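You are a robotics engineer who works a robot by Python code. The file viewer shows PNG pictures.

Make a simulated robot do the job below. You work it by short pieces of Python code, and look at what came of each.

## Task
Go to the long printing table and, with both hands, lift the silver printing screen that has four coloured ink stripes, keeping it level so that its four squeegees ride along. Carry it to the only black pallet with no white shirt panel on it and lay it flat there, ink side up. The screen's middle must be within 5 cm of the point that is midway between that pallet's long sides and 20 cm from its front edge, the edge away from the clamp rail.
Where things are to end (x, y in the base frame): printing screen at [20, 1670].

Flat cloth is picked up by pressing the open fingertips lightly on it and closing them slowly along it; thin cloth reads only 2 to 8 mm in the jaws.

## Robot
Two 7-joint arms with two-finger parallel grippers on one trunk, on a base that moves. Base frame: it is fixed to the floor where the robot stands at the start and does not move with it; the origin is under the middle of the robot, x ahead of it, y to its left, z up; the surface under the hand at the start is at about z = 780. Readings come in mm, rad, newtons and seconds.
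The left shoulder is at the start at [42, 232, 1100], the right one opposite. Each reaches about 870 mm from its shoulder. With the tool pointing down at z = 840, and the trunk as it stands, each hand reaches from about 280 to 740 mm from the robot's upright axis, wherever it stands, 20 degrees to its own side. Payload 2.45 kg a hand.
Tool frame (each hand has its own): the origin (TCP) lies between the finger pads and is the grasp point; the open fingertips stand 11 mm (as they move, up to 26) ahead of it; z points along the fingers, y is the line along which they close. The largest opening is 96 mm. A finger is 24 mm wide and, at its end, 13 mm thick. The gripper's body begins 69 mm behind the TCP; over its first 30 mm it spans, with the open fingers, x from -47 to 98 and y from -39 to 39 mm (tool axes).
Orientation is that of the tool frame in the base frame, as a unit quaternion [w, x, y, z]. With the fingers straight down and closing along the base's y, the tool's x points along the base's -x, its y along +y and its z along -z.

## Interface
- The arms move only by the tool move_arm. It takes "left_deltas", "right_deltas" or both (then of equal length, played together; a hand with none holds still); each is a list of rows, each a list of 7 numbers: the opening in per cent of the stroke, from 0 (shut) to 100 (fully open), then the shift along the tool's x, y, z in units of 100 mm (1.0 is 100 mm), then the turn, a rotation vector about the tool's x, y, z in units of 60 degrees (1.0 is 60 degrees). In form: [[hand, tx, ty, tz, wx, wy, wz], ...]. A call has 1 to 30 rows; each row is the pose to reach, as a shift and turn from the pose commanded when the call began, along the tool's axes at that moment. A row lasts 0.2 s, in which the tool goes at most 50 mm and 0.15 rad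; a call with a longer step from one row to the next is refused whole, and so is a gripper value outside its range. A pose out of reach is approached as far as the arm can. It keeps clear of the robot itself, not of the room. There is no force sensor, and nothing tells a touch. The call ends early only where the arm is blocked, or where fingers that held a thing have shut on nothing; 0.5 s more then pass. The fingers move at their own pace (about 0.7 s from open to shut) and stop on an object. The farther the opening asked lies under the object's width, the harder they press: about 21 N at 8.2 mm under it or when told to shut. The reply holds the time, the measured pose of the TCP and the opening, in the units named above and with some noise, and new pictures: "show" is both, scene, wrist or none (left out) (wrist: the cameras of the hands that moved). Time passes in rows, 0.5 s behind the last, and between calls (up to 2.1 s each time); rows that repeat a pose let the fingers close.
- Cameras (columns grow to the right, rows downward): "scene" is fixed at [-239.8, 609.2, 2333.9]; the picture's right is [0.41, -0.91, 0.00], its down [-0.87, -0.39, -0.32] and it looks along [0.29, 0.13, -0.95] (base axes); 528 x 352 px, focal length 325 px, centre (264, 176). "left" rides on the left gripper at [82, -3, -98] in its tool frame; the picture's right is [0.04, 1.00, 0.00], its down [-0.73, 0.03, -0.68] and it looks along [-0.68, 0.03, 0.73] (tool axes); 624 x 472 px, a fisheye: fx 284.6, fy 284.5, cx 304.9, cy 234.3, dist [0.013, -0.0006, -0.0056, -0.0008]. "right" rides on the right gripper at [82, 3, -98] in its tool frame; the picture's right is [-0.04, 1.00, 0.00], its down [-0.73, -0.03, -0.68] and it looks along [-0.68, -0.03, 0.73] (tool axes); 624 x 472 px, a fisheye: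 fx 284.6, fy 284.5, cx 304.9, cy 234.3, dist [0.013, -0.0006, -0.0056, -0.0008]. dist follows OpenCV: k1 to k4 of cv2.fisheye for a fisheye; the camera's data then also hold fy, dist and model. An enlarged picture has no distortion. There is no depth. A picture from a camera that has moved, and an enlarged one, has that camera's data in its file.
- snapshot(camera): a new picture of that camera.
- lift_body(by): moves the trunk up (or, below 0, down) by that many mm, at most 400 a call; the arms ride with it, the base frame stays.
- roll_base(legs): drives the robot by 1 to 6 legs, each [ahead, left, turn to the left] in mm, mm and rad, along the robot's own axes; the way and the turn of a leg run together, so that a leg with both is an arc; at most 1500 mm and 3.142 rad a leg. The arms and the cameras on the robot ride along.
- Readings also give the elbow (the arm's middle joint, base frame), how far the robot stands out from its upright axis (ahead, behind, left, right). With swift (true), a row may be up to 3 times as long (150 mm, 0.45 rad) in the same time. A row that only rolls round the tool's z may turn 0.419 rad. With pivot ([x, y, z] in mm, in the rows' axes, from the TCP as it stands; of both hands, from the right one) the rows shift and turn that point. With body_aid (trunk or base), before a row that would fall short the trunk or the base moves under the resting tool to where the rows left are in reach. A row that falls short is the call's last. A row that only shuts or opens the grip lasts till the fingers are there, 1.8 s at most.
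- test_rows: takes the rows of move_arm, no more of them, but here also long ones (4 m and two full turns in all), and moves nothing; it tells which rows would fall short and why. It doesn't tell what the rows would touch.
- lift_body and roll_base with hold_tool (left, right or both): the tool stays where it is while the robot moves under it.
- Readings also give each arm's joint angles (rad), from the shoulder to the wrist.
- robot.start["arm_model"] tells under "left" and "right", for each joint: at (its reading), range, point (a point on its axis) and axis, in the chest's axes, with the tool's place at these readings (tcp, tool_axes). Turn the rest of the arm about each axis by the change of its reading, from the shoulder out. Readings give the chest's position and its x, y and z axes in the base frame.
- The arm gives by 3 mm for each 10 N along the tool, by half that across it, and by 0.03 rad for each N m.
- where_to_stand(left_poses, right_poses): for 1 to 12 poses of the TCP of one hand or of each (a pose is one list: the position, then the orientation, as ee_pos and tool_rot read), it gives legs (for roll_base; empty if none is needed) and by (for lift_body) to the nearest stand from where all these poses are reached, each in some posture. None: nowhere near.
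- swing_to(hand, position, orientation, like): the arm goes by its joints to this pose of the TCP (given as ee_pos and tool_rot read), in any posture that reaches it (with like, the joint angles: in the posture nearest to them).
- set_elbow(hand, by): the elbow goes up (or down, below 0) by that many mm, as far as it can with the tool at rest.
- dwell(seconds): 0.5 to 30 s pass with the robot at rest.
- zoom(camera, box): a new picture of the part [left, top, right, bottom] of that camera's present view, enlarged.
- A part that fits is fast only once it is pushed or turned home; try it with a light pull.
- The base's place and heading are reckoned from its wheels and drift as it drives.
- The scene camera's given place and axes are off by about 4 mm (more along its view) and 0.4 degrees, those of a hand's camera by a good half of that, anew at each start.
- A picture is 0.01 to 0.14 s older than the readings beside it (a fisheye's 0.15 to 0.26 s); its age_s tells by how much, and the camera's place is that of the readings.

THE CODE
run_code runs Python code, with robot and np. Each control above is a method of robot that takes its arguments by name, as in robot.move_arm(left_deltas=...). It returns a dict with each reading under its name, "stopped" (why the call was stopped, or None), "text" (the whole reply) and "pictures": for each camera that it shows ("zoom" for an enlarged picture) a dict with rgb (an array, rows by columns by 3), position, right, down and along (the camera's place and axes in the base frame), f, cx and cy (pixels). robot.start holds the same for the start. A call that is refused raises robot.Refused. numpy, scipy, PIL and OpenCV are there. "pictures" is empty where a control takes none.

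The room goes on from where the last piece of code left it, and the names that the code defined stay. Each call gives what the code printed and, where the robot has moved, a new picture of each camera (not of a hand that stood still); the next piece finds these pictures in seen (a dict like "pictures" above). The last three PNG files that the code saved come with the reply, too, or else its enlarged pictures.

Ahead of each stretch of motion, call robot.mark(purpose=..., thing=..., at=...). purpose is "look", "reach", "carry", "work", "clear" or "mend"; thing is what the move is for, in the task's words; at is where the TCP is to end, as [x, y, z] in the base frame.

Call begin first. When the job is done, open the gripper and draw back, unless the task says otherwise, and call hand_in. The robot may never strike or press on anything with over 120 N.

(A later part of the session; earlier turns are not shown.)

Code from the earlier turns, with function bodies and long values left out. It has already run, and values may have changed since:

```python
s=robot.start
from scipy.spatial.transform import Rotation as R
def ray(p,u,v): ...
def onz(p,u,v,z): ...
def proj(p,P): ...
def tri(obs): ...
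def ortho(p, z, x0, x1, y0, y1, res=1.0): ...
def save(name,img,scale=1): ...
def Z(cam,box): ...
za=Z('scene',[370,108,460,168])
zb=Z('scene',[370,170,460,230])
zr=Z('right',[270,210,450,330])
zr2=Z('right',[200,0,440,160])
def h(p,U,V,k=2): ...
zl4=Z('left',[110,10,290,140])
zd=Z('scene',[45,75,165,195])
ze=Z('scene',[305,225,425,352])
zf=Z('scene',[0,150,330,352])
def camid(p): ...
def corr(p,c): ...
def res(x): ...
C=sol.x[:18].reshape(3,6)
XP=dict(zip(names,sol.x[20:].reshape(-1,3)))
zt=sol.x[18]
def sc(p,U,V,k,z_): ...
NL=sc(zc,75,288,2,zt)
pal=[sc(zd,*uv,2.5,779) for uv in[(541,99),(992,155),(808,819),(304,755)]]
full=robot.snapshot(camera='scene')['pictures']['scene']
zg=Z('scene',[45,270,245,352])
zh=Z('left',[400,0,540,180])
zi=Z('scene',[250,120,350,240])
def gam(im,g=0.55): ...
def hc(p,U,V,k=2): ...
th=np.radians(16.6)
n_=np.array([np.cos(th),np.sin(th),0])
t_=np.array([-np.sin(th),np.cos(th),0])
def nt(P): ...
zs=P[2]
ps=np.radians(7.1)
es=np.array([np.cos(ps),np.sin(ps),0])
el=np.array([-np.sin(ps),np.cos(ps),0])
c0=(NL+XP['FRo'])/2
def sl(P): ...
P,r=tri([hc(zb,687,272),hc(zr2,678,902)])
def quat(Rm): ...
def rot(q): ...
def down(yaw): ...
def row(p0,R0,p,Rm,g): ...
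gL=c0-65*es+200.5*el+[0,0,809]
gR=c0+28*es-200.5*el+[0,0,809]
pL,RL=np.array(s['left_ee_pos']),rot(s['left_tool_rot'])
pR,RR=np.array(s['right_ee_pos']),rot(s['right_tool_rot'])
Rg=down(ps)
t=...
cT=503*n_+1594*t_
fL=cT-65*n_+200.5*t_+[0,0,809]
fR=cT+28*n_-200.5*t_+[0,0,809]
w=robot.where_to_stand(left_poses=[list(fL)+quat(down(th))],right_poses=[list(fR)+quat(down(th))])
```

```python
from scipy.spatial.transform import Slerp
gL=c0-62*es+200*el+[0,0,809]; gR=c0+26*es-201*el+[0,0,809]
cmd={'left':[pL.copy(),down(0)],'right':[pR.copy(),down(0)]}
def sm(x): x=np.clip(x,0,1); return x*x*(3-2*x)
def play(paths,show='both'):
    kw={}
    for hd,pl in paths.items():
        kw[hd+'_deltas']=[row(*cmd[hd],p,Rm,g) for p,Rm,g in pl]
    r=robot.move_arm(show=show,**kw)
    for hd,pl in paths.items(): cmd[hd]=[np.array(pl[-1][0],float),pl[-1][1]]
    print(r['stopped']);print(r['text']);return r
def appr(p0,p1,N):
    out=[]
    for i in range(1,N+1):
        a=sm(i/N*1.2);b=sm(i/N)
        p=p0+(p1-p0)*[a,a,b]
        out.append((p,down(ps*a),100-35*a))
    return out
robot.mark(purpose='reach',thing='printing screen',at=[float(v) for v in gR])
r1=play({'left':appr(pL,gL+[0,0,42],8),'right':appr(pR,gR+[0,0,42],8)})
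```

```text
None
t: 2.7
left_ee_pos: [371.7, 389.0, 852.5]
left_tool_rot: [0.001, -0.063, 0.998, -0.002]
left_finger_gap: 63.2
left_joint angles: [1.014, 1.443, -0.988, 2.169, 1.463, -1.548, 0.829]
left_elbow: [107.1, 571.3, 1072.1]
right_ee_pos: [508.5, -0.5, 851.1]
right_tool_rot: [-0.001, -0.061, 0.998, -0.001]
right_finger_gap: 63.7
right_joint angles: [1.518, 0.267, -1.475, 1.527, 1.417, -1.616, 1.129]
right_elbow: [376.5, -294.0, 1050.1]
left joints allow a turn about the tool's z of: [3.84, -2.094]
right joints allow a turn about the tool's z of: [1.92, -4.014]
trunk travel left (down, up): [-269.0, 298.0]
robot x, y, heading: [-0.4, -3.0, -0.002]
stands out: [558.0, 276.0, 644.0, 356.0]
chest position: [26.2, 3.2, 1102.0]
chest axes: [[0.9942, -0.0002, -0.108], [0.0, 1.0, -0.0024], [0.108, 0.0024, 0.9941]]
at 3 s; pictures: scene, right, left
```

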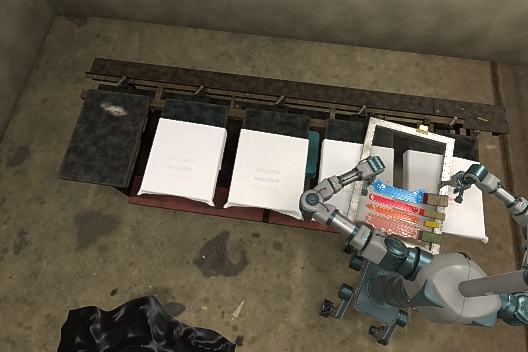

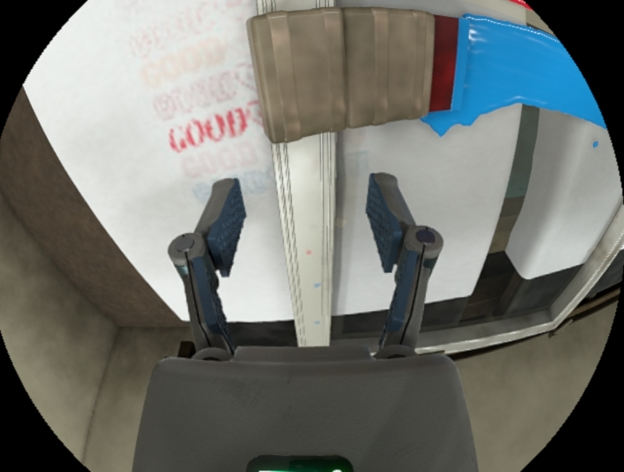

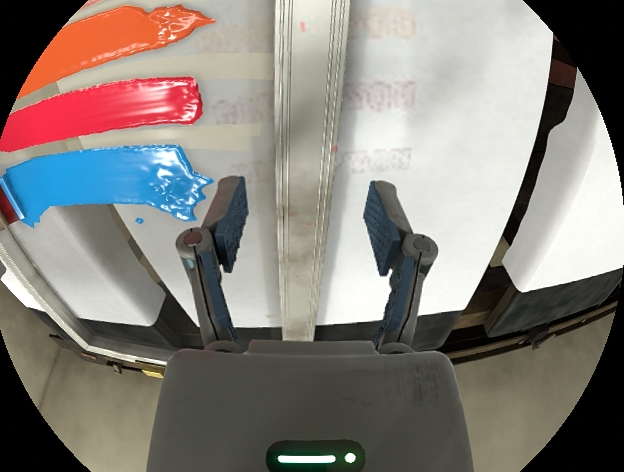

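```python
S1=dict(seen)
zr5=Z('right',[200,100,420,320]); zl5=Z('left',[170,100,420,320])
save('a.png',zr5['rgb'],2);save('b.png',zl5['rgb'],2)
```

```text
at 3 s; pictures: a.png, b.png
```

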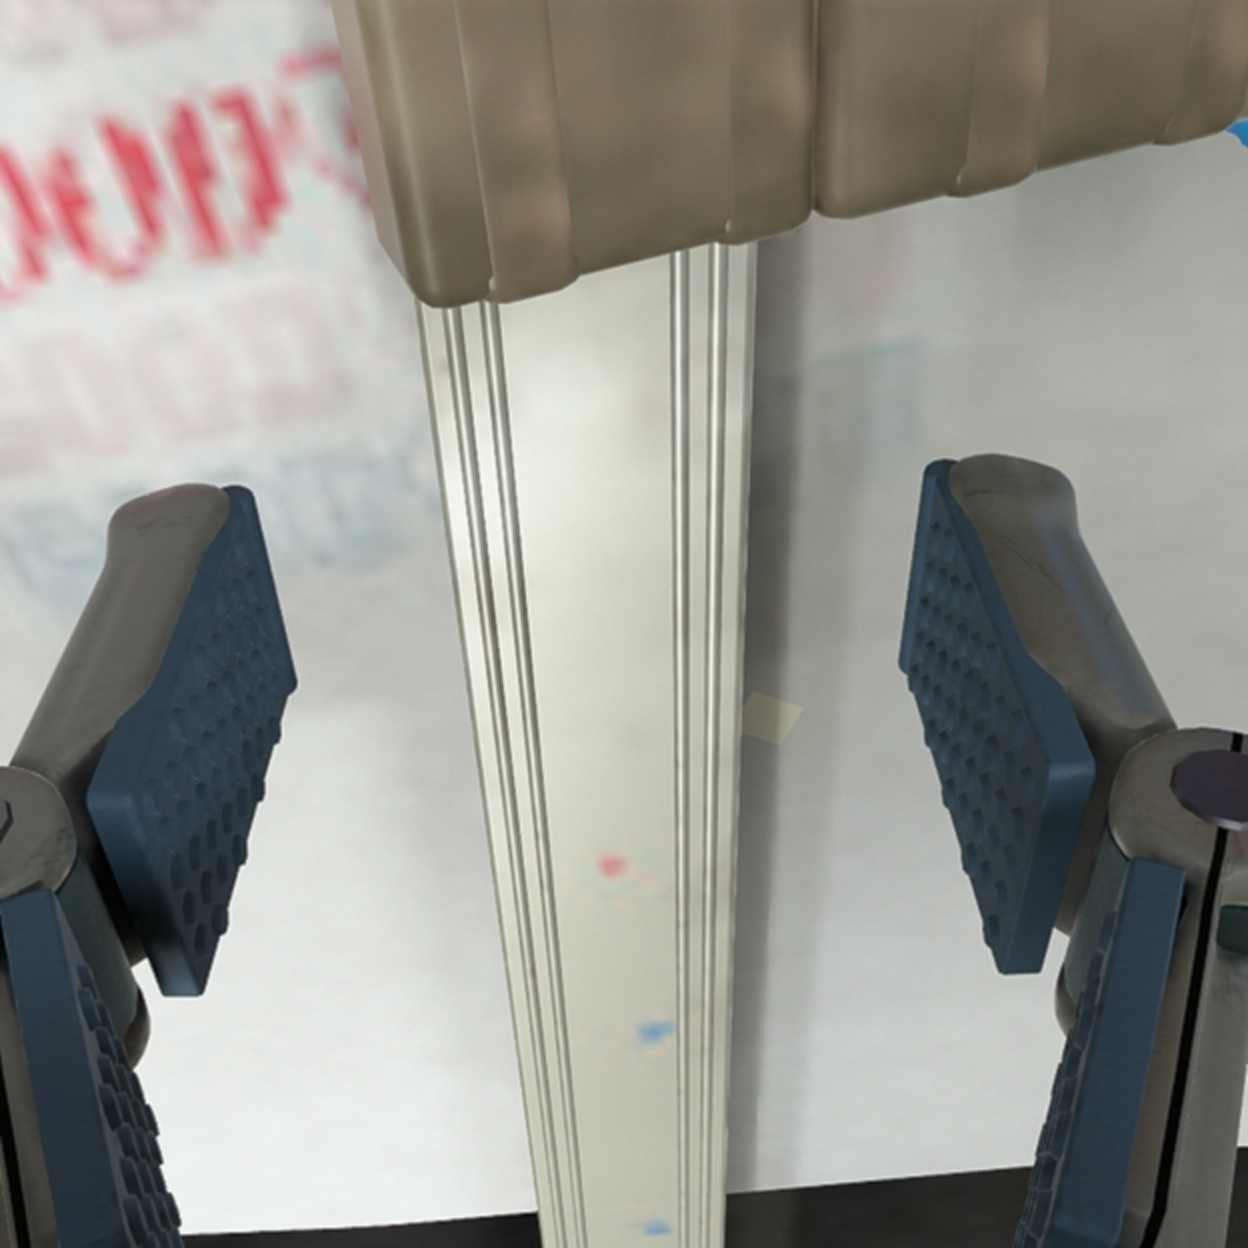

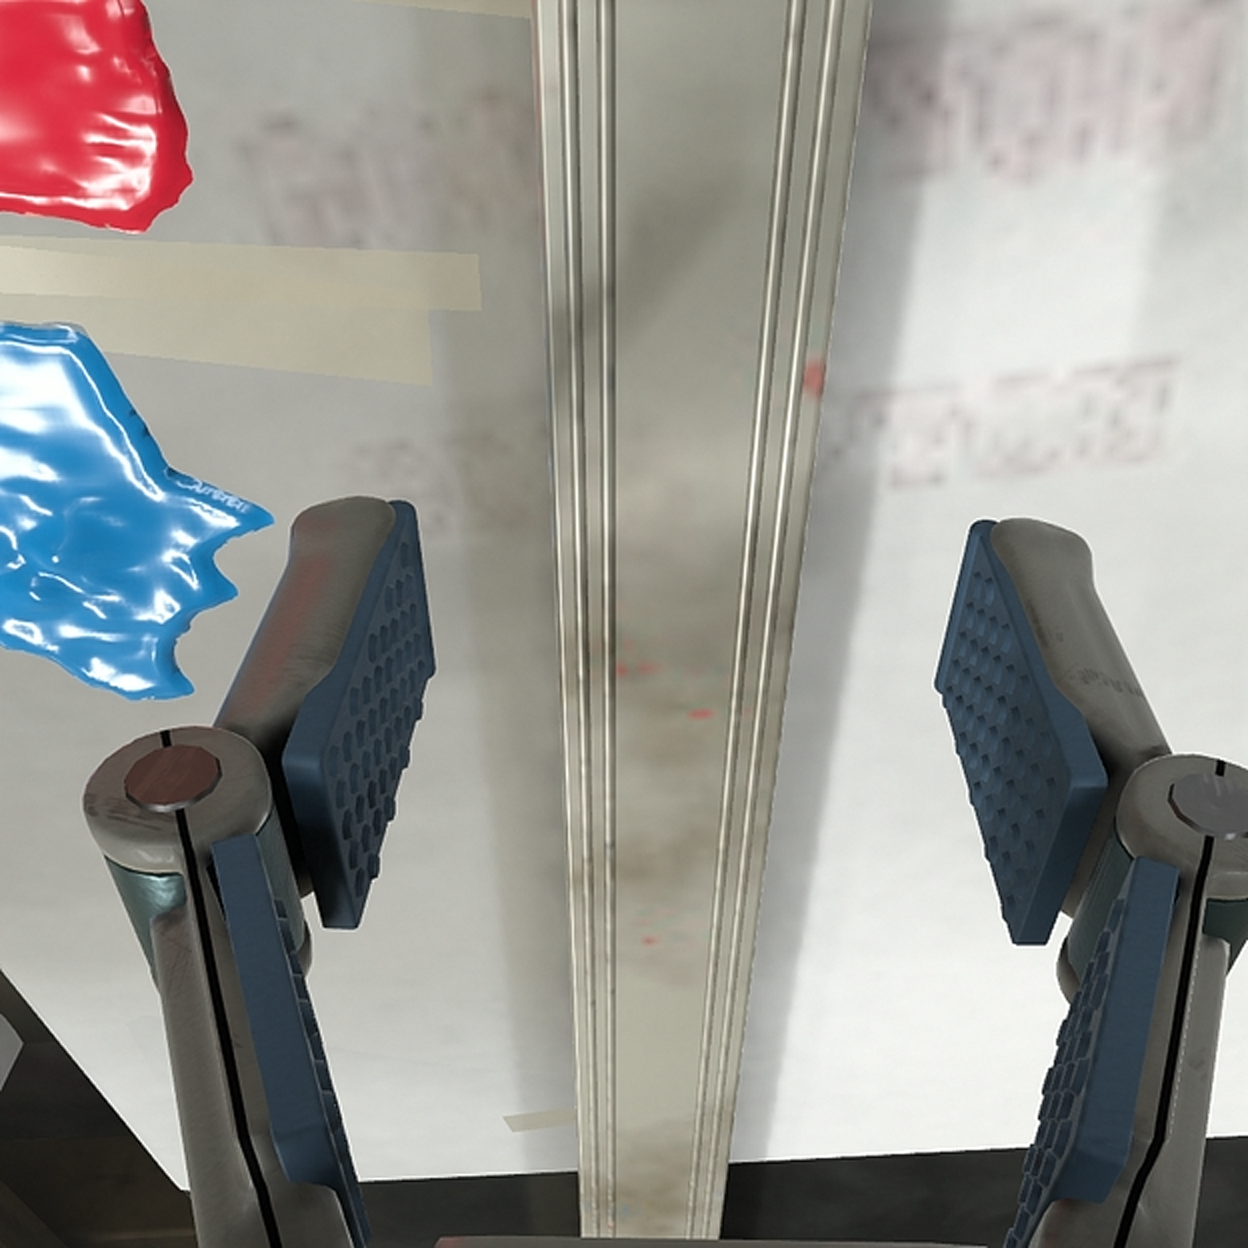

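```python
for nm,o in {'redL':[hc(zl4,1062,745),hc(zl5,701,714)],'redL2':[hc(zl4,1090,1052),hc(zl5,650,941)],'tip':[hc(zl4,720,650),hc(zl5,273,520)],'tape':[hc(zl4,811,311),hc(zl5,478,254)],
  'redR':[hc(zr,180,117),hc(zr5,611,865)],'blue2':[hc(zr,237,260),hc(zr5,655,1031)],'sq':[hc(zr2,395,1000),hc(zr5,435,305)],'tapeR':[hc(zr2,583,1166),hc(zr5,803,709)]}.items():
    P,r=tri(o);print(nm,sl(P),np.round(r,1))
def tool(hd,r,P): return rot(r[hd+'_tool_rot']).T@(P-np.array(r[hd+'_ee_pos']))
print('R bar',[tool('right',r1,onz(*h(zr5,*uv),zt)) for uv in[(417,305),(757,250),(541,1240),(724,1240)]])
print('L bar',[tool('left',r1,onz(*h(zl5,*uv),zt)) for uv in[(531,5),(872,5),(581,1230),(720,1230)]])
# finger tips in tool axes
for hd,p,uvs in(('right',zr5,[(250,488),(297,685),(925,467),(899,665)]),('left',zl5,[(413,503),(436,670),(972,523),(934,685)])):
    Rm=rot(r1[hd+'_tool_rot']);g=r1[hd+'_finger_gap']/2
    for uv in uvs:
        o,d=ray(*h(p,*uv));o=tool(hd,r1,o);d=Rm.T@d
        print(hd,o+d*((np.sign(d[1])*g-o[1])/d[1]))
print(sl(np.array(r1['left_ee_pos'])),sl(np.array(r1['right_ee_pos'])))
```

```text
redL [-20.7 204.9 803.8] [0.2 0.2]
redL2 [ 36.7 198.  804.4] [0.2 0.2]
tip [-39.5 134.9 780.8] [0. 0.]
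tape [-83.5 171.  780.6] [0.2 0.2]
redR [  97.9 -203.8  799.3] [1.2 1.2]
blue2 [ 135.4 -197.8  802.2] [1.2 1.2]
sq [  13.4 -222.1  788.2] [0.7 0.7]
tapeR [  89.4 -173.   774.2] [0.8 0.8]
R bar [array([ 16.7, -18. ,  47.7]), array([21.2, 18.2, 47.7]), array([-178.7,  -17.4,   47.3]), array([-180.2,   19.2,   47.2])]
L bar [array([ 52. , -16.5,  49. ]), array([53.4, 19.2, 48.9]), array([-220.6,  -15.7,   49.5]), array([-218.9,   19.8,   49.3])]
right [ 12.5 -31.9  18.5]
right [-11.7 -31.9  18.8]
right [11.6 31.9 19.1]
right [-11.8  31.9  18.9]
left [  1.7 -31.6  32.5]
left [-25.5 -31.6  33.8]
left [13.3 31.6 13.1]
left [-8.9 31.6 13.3]
[-65.2 199.4 852.5] [  22.4 -204.1  851.1]
at 3 s; pictures: none, as the robot has not moved
```

```python
def line(hd,d,N,g,Rm=None):
    p0,R0=cmd[hd]; return [(p0+np.array(d)*sm(i/N),R0,g) for i in range(1,N+1)]
PL=line('left',-1*el+[0,0,-43],4,65);PR=line('right',np.array([0,0,-42.]),4,65)
PL.append((PL[-1][0],PL[-1][1],0));PR.append((PR[-1][0],PR[-1][1],0))
r2=play({'left':PL,'right':PR})
```

```text
None
t: 4.8
left_ee_pos: [373.6, 388.2, 810.4]
left_tool_rot: [-0.002, -0.062, 0.998, 0.001]
left_finger_gap: 36.1
left_joint angles: [0.946, 1.414, -1.031, 2.142, 1.379, -1.475, 0.833]
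left_elbow: [110.2, 568.3, 1057.4]
right_ee_pos: [510.0, 0.1, 809.7]
right_tool_rot: [-0.002, -0.061, 0.998, 0.0]
right_finger_gap: 35.9
right_joint angles: [1.473, 0.262, -1.525, 1.501, 1.377, -1.545, 1.115]
right_elbow: [373.3, -293.8, 1031.5]
left joints allow a turn about the tool's z of: [3.84, -2.094]
right joints allow a turn about the tool's z of: [1.92, -4.014]
trunk travel left (down, up): [-269.0, 298.0]
robot x, y, heading: [-0.4, -3.0, -0.002]
stands out: [559.0, 276.0, 642.0, 353.0]
chest position: [26.4, 2.0, 1099.3]
chest axes: [[0.994, -0.0003, -0.1098], [0.0, 1.0, -0.0024], [0.1098, 0.0024, 0.9939]]
at 5 s; pictures: scene, right, left
```

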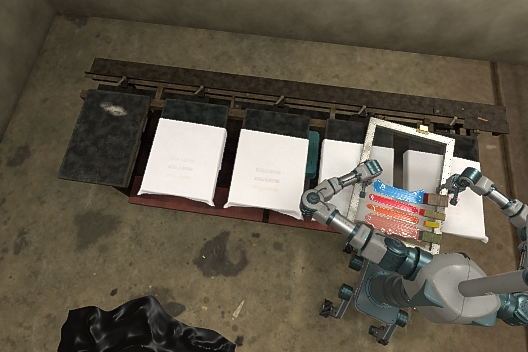

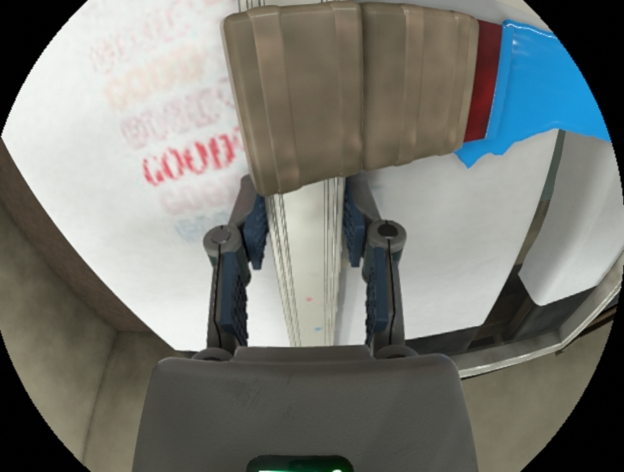

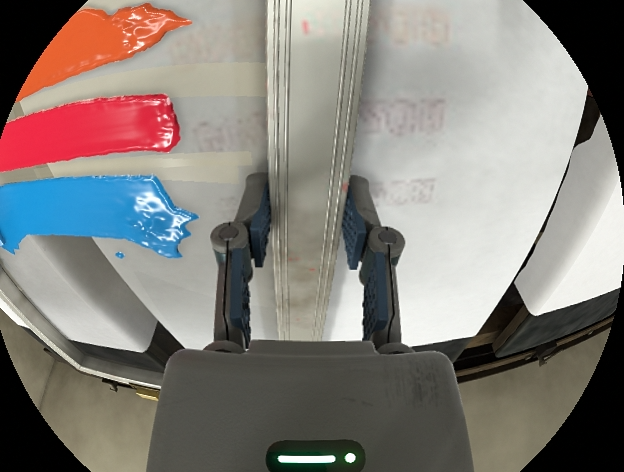

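```python
S2=dict(seen)
zs2=Z('scene',[320,105,480,265])
robot.mark(purpose='carry',thing='printing screen',at=[float(v) for v in cT+24*n_-202*t_+[0,0,809]])
r3=play({'left':line('left',[0,0,75],7,0),'right':line('right',[0,0,75],7,0)})
zs3=Z('scene',[320,105,480,265])
save('a.png',np.vstack([zs2['rgb'],zs3['rgb']]),1.7)
```

```text
None
t: 7.3
left_ee_pos: [373.9, 389.6, 885.7]
left_tool_rot: [-0.001, -0.062, 0.998, 0.0]
left_finger_gap: 36.1
left_joint angles: [1.059, 1.442, -0.918, 2.18, 1.527, -1.644, 0.838]
left_elbow: [107.0, 570.9, 1072.2]
right_ee_pos: [510.1, 1.4, 886.2]
right_tool_rot: [-0.001, -0.062, 0.998, -0.001]
right_finger_gap: 35.9
right_joint angles: [1.573, 0.265, -1.438, 1.541, 1.461, -1.667, 1.138]
right_elbow: [380.3, -295.3, 1067.1]
left joints allow a turn about the tool's z of: [3.84, -2.094]
right joints allow a turn about the tool's z of: [1.92, -4.014]
trunk travel left (down, up): [-269.0, 298.0]
robot x, y, heading: [-0.4, -3.0, -0.002]
stands out: [559.0, 276.0, 645.0, 356.0]
chest position: [28.5, 3.2, 1099.9]
chest axes: [[0.9938, -0.0003, -0.1113], [0.0, 1.0, -0.0031], [0.1113, 0.0031, 0.9938]]
at 7 s; pictures: scene, right, left, a.png
```

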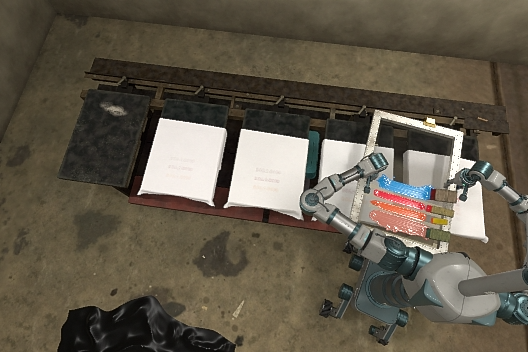

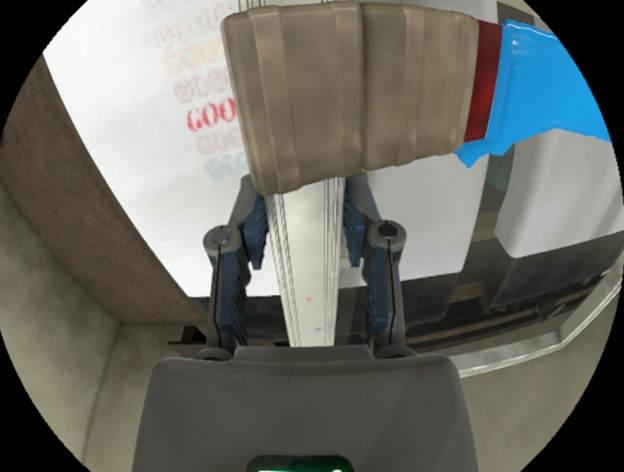

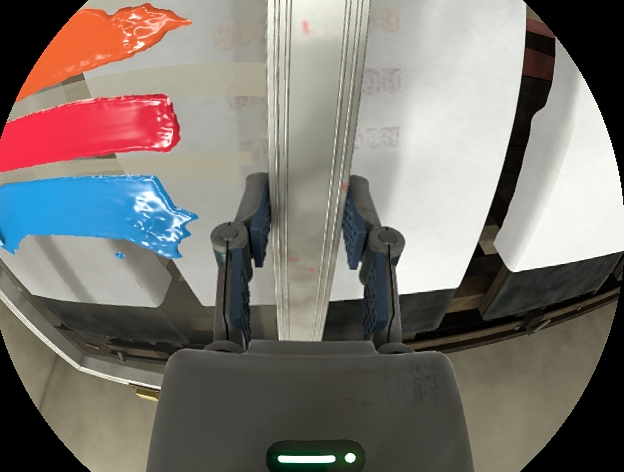

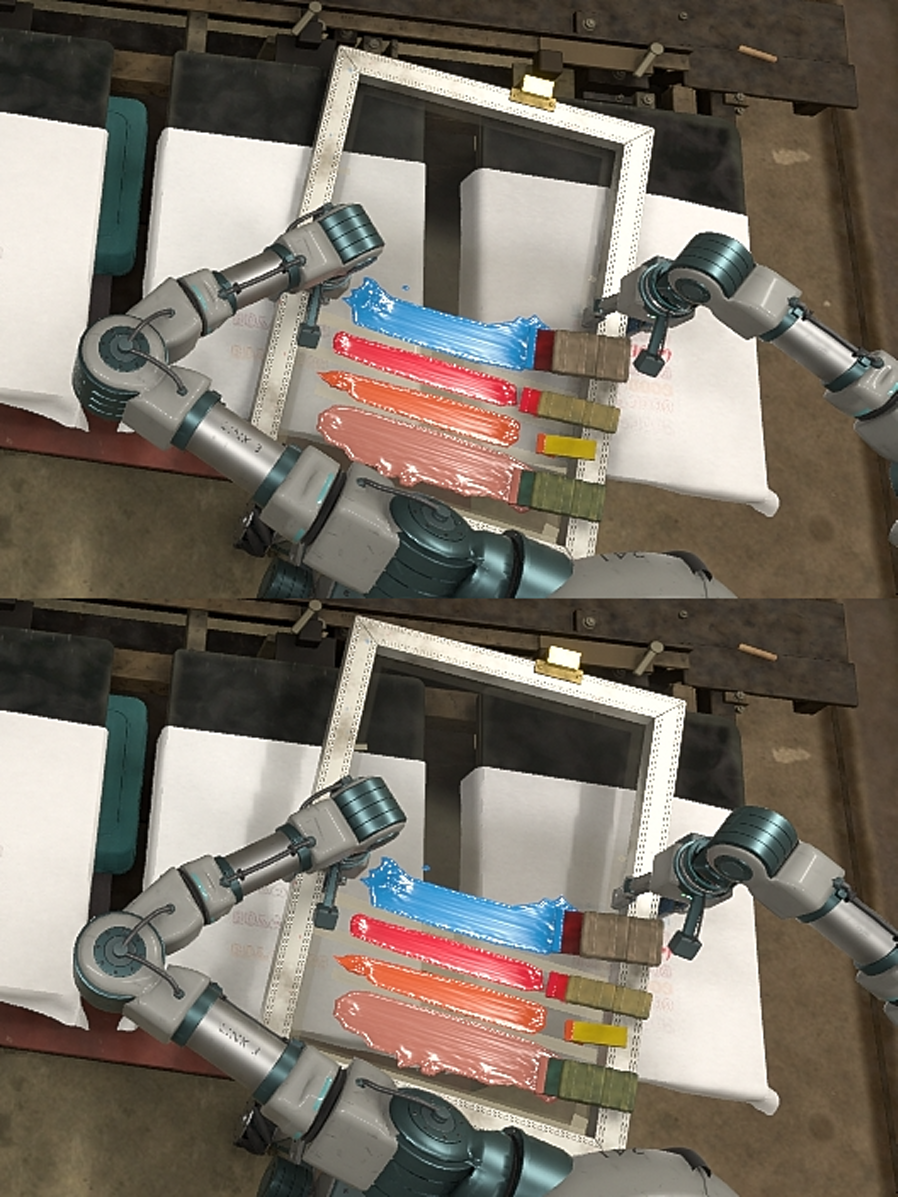

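```python
def leg(a,b):
    d=np.array(b[:2])-a[:2];c,s_=np.cos(a[2]),np.sin(a[2]);d=np.array([c*d[0]+s_*d[1],-s_*d[0]+c*d[1]]);w=b[2]-a[2]
    if abs(w)>1e-6:
        V=np.array([[np.sin(w),-(1-np.cos(w))],[1-np.cos(w),np.sin(w)]])/w; d=np.linalg.solve(V,d)
    return [float(d[0]),float(d[1]),float(w)]
def pose(n,t,hd): P=n*n_+t*t_; return np.array([P[0],P[1],hd])
b0=np.array(r3['robot x, y, heading']); hd1=b0[2]+th-ps
b1=pose(-28,470,hd1); b2=pose(15,1020,hd1)
legs=[leg(b0,b1),leg(b1,b2)];print(legs)
r4=robot.roll_base(legs=legs);print(r4['stopped']);print(r4['text'])
```

```text
[[-124.32732155112875, 457.4667777099437, 0.16580627893946132], [-26.412682381011365, 551.0457060983596, 0.0]]
None
t: 13.0
left_ee_pos: [8.0, 1418.4, 886.1]
left_tool_rot: [-0.001, -0.15, 0.989, 0.001]
left_finger_gap: 36.1
left_joint angles: [1.063, 1.431, -0.916, 2.182, 1.524, -1.655, 0.846]
left_elbow: [-280.2, 1552.5, 1073.3]
right_ee_pos: [211.1, 1061.0, 885.0]
right_tool_rot: [0.0, -0.15, 0.989, 0.001]
right_finger_gap: 35.9
right_joint angles: [1.571, 0.274, -1.436, 1.546, 1.461, -1.665, 1.134]
right_elbow: [134.9, 746.2, 1064.5]
trunk travel left (down, up): [-268.0, 299.0]
robot x, y, heading: [-292.0, 973.9, 0.174]
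stands out: [559.0, 300.0, 644.0, 359.0]
chest position: [-264.1, 979.8, 1099.0]
chest axes: [[0.9782, 0.1752, -0.1115], [-0.1766, 0.9843, -0.0029], [0.1092, 0.0225, 0.9938]]
at 13 s; pictures: scene, right, left
```

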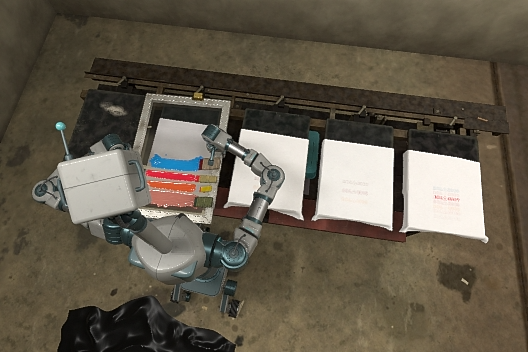

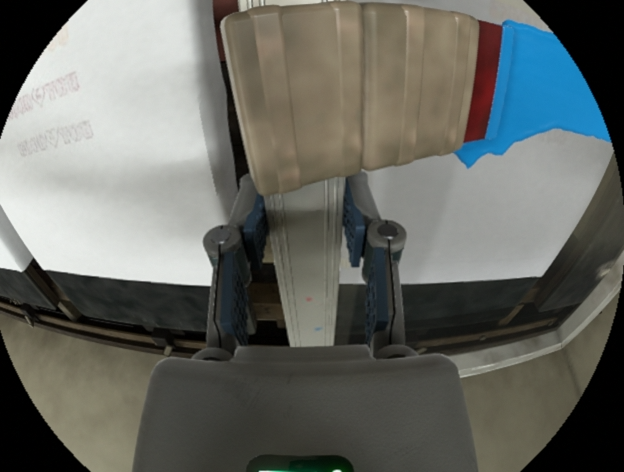

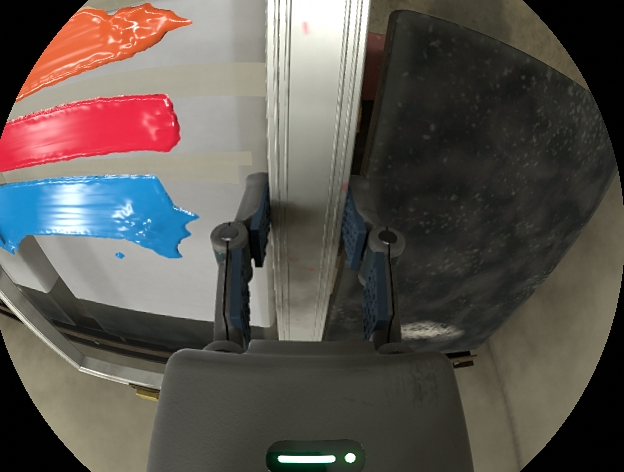

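```python
S4=dict(seen)
zj=Z('scene',[135,80,245,125]); zk=Z('scene',[125,255,255,340]); zm=Z('scene',[125,145,245,235])
save('a.png',zj['rgb'],2.5);save('b.png',gam(zk['rgb']),2.5);save('c.png',zm['rgb'],2.5)
print(nt(np.r_[r4['robot x, y, heading'][:2],0]))
```

```text
[  -1.6 1016.7    0. ]
at 13 s; pictures: a.png, b.png, c.png
```

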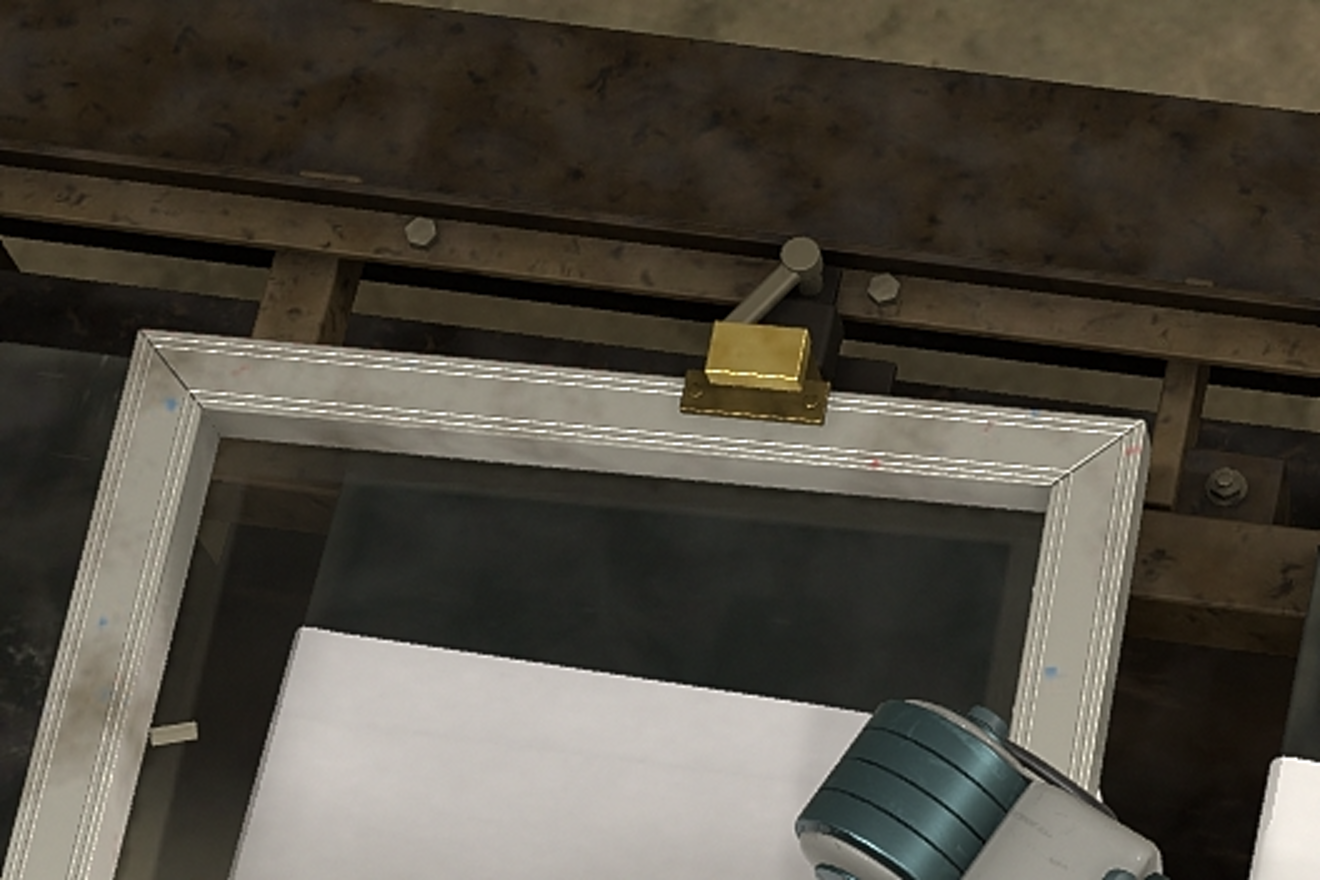

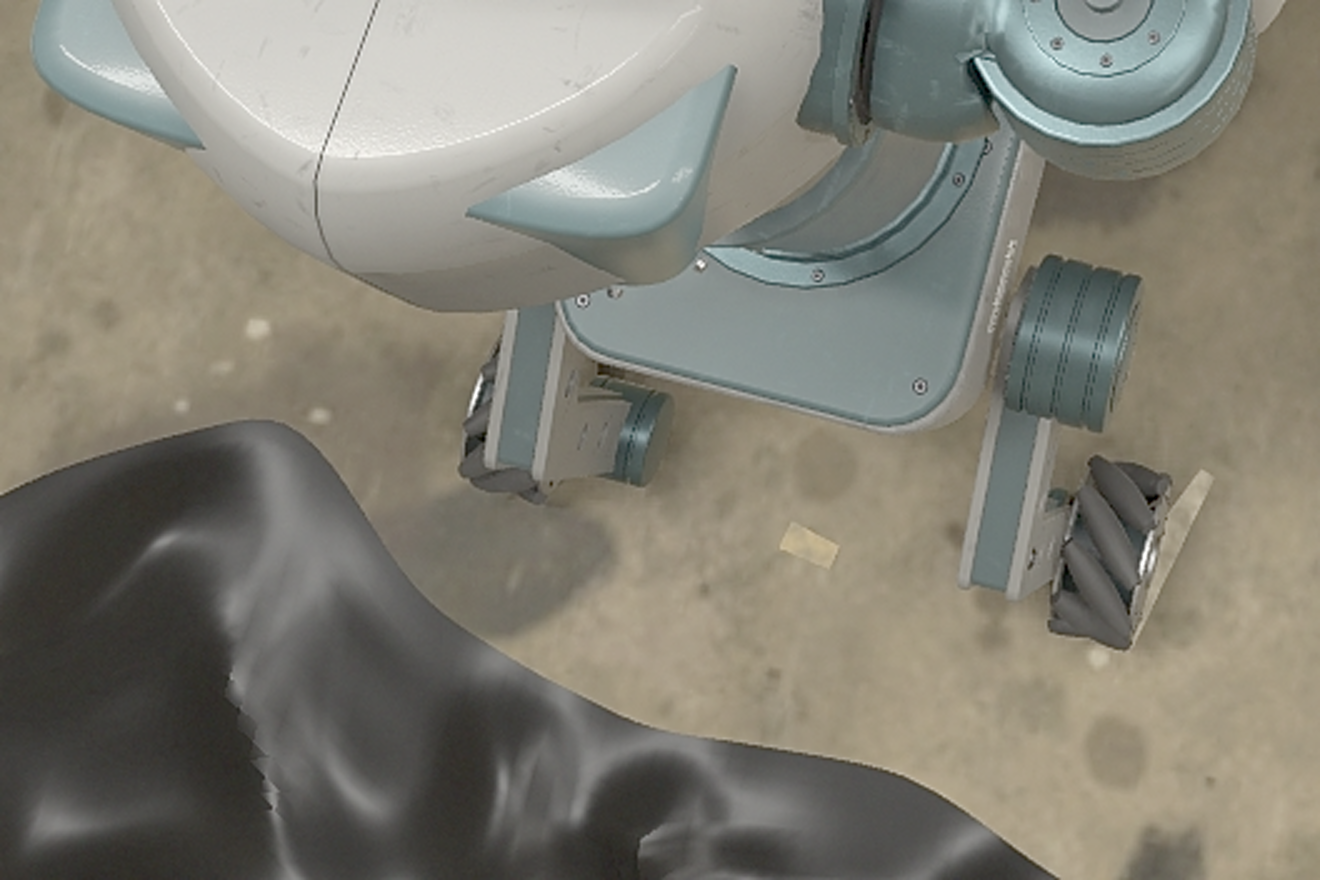

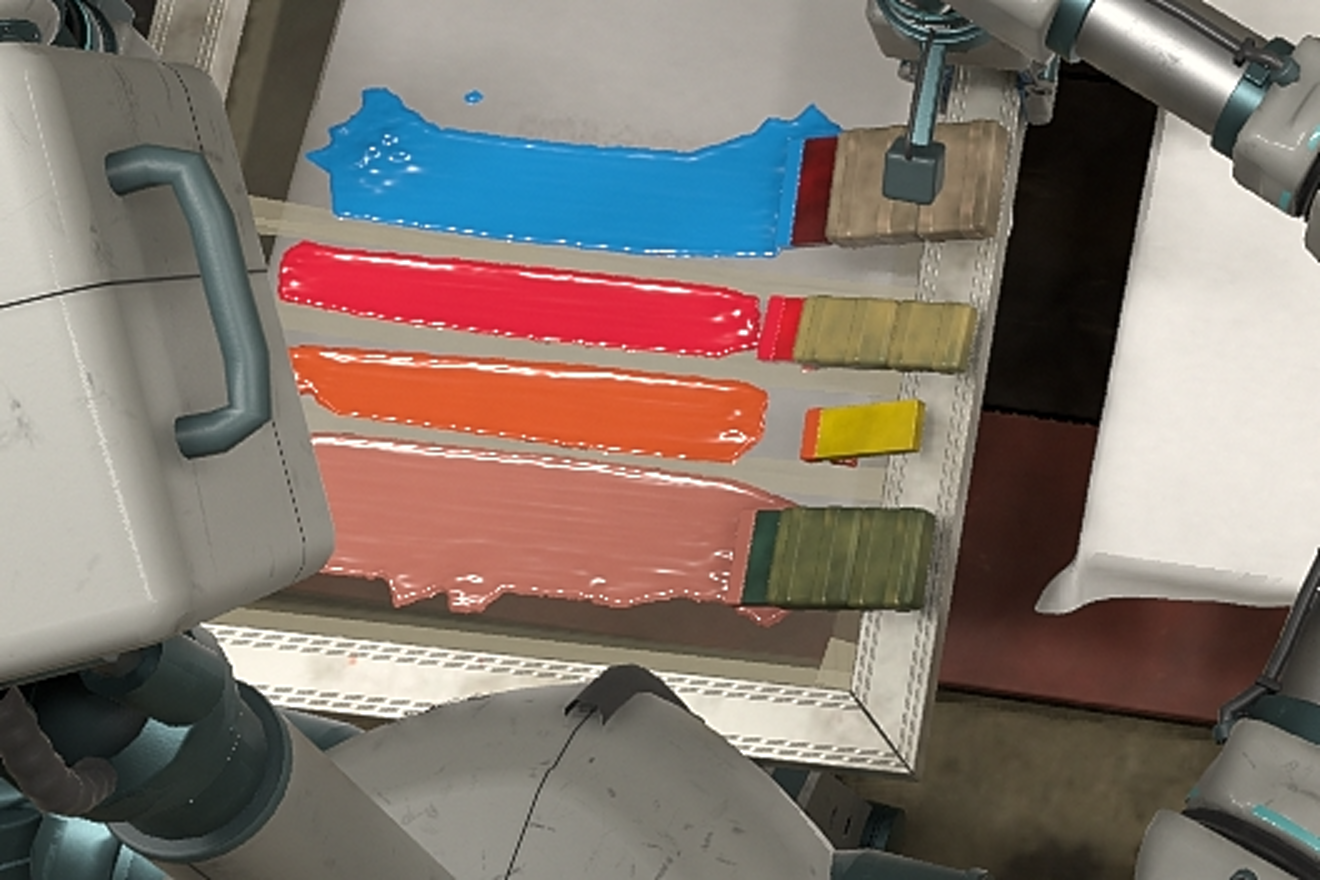

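```python
zz=zt+75
FL=sc(zj,141,330,2.5,zz);FR=sc(zj,1145,420,2.5,zz);NR=sc(zm,914,775,2.5,zz)
print(nt(FL),nt(FR),nt(NR),np.linalg.norm(FL-FR),np.linalg.norm(FR-NR),'centre',nt((FL+NR)/2))
d=FR-NR;print(np.degrees(np.arctan2(d[1],d[0])));d=FL-FR;print(np.degrees(np.arctan2(d[1],d[0]))-90)
print('wheel LR',[nt(sc(zk,*uv,2.5,50)) for uv in[(540,503),(460,470)]],'knee',nt(sc(zk,540,486,2.5,200)))
print('wheel RR',[nt(sc(zk,*uv,2.5,50)) for uv in[(1130,650),(1050,632)]],'knee',nt(sc(zk,962,588,2.5,200)))
print('sheet',[nt(sc(zk,*uv,2.5,0))[:2] for uv in[(0,495),(130,448),(265,420),(310,440),(360,520),(420,595),(500,655),(650,728),(900,772)]])
# pallet seen from left camera (odometry frame)
pl=S4['left']
print([nt(onz(corr(pl,C[2]*0),*uv,779)) for uv in[(396,9),(587,90)]])
print(nt(np.array(r4['left_ee_pos'])),nt(np.array(r4['right_ee_pos'])))
# left-end leg, from the first picture
for z_ in(0,197,700): print(z_,[nt(sc(zf,*uv,2.5,z_))[:2] for uv in[(440,218),(516,257),(522,232)]])
save('a.png',gam(zf['rgb'][50:150,150:280],.45),8)
```

```text
[ 789.8 1391.4  878.5] [802.9 954.9 878.5] [165.8 935.2 878.5] 436.65784937896206 637.4935419302913 centre [ 477.8 1163.3  878.5]
18.370417232170183
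18.321255627016114
wheel LR [array([-252. , 1211.4,   50. ]), array([-239.5, 1267.1,   50. ])] knee [-229.7 1176.8  200. ]
wheel RR [array([-286.3,  819.6,   50. ]), array([-282.8,  871.9,   50. ])] knee [-251.1  913.8  200. ]
sheet [array([-300.1, 1578.9]), array([-260., 1501.]), array([-230.8, 1416.3]), array([-238.9, 1383.6]), array([-282.7, 1339. ]), array([-322. , 1289.3]), array([-350.2, 1229.3]), array([-379.4, 1123.4]), array([-382.8,  958.3])]
[array([ 315.4, 1412.7,  779. ]), array([ 318.3, 1626.9,  779. ])]
[ 412.9 1357.   886.1] [505.4 956.5 885. ]
0 [array([ 478.3, 1911.8]), array([ 423.9, 1749.9]), array([ 472.3, 1751.6])]
197 [array([ 433.3, 1805.6]), array([ 383.4, 1657.3]), array([ 427.8, 1658.9])]
700 [array([ 318.2, 1534.4]), array([ 280.1, 1421. ]), array([ 314.1, 1422.2])]
at 13 s; pictures: a.png
```

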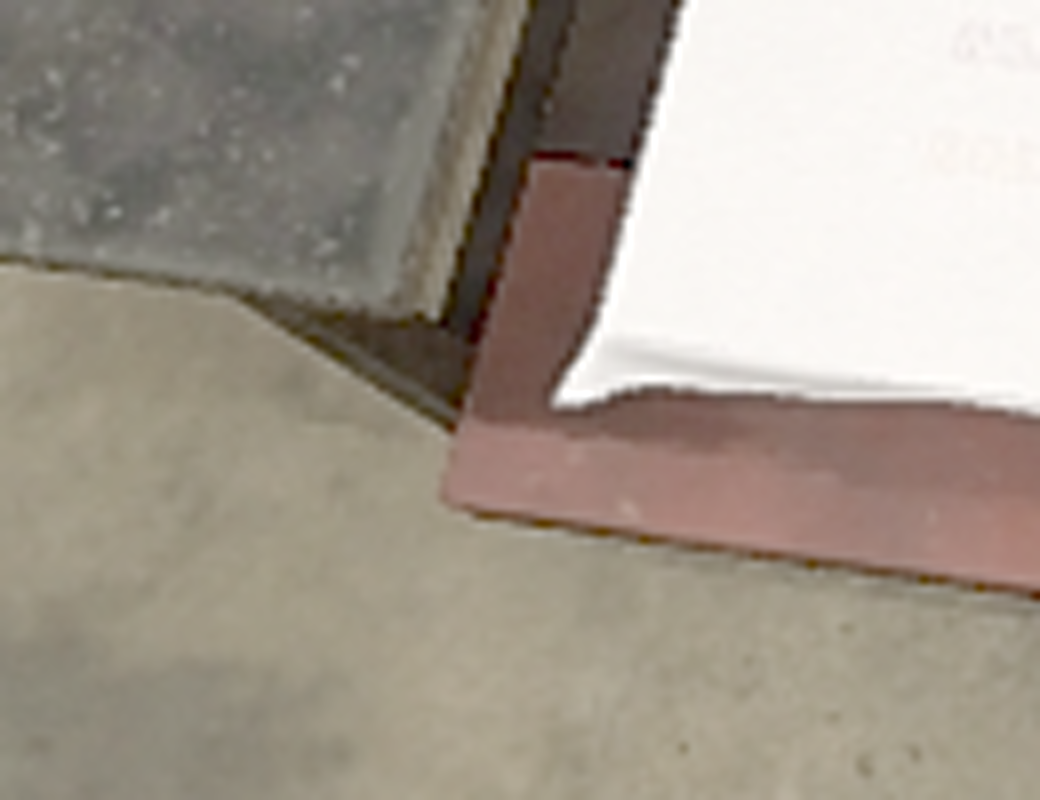

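```python
tt=robot.test_rows(left_deltas=[[0,0,.5,0,0,0,0],[0,0,1.0,.4,0,0,0],[0,0,1.0,.78,0,0,0]],right_deltas=[[0,0,.5,0,0,0,0],[0,0,1.0,.4,0,0,0],[0,0,1.0,.78,0,0,0]])
print(tt['text'])
if 'every row is in reach' in tt['text']:
    a0=pose(-0.6,1005,np.radians(11.15));a1=pose(30,1105,np.radians(9.4));a2=pose(28,1362,np.radians(9.4))
    legs=[leg(a0,a1),leg(a1,a2)];print(legs)
    r5=robot.roll_base(legs=legs);print(r5['stopped']);print(r5['text'])
```

```text
every row is in reach
[[19.3976913913455, 102.7664332885882, -0.030543261909900754], [-34.19487042865518, 254.722811770692, 0.0]]
None
t: 16.3
left_ee_pos: [-50.2, 1770.3, 884.5]
left_tool_rot: [-0.001, -0.136, 0.991, -0.001]
left_finger_gap: 36.1
left_joint angles: [1.058, 1.44, -0.918, 2.178, 1.527, -1.644, 0.834]
left_elbow: [-340.1, 1908.3, 1074.4]
right_ee_pos: [141.2, 1407.1, 884.1]
right_tool_rot: [0.0, -0.137, 0.991, -0.001]
right_finger_gap: 35.9
right_joint angles: [1.573, 0.265, -1.438, 1.539, 1.461, -1.669, 1.138]
right_elbow: [57.5, 1096.8, 1068.0]
trunk travel left (down, up): [-268.0, 299.0]
robot x, y, heading: [-361.1, 1327.9, 0.148]
stands out: [559.0, 295.0, 646.0, 355.0]
chest position: [-334.3, 1337.1, 1099.1]
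chest axes: [[0.9828, 0.1473, -0.1113], [-0.1487, 0.9889, -0.0038], [0.1095, 0.0203, 0.9938]]
at 16 s; pictures: scene, right, left
```

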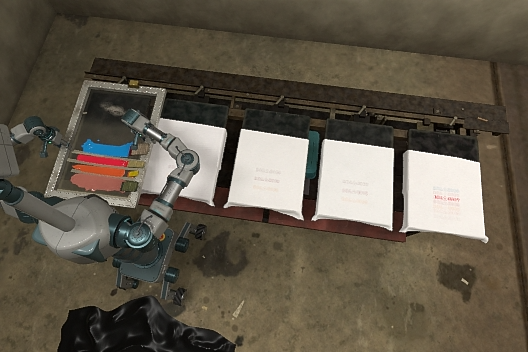

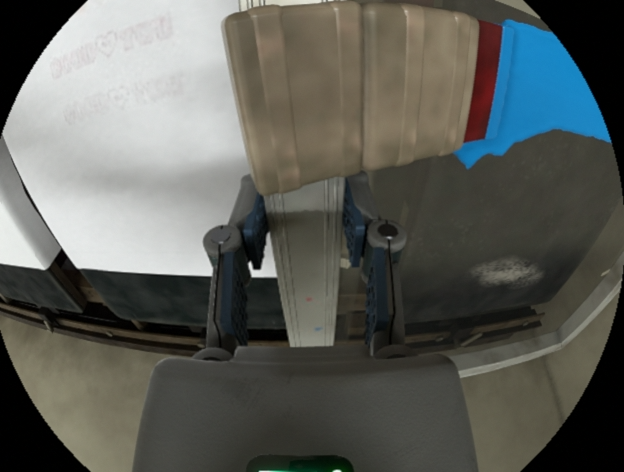

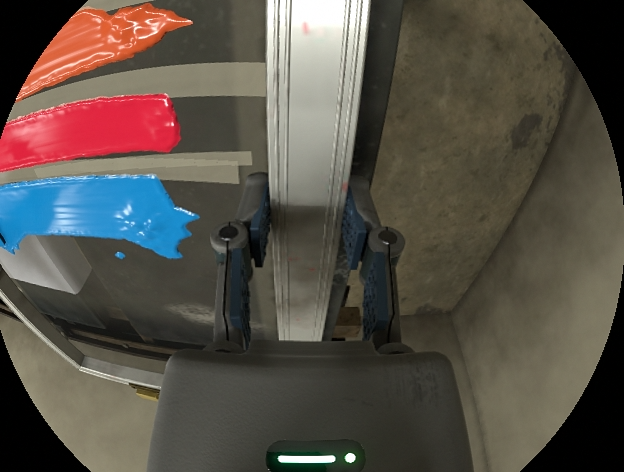

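```python
S5=dict(seen)
zn=Z('scene',[30,70,180,215]); zo=Z('right',[430,230,590,370]); zp=Z('left',[0,150,220,400])
save('a.png',gam(zn['rgb'],.8),3);save('b.png',gam(zo['rgb']),2);save('c.png',gam(zp['rgb']),2)
```

```text
at 16 s; pictures: a.png, b.png, c.png
```

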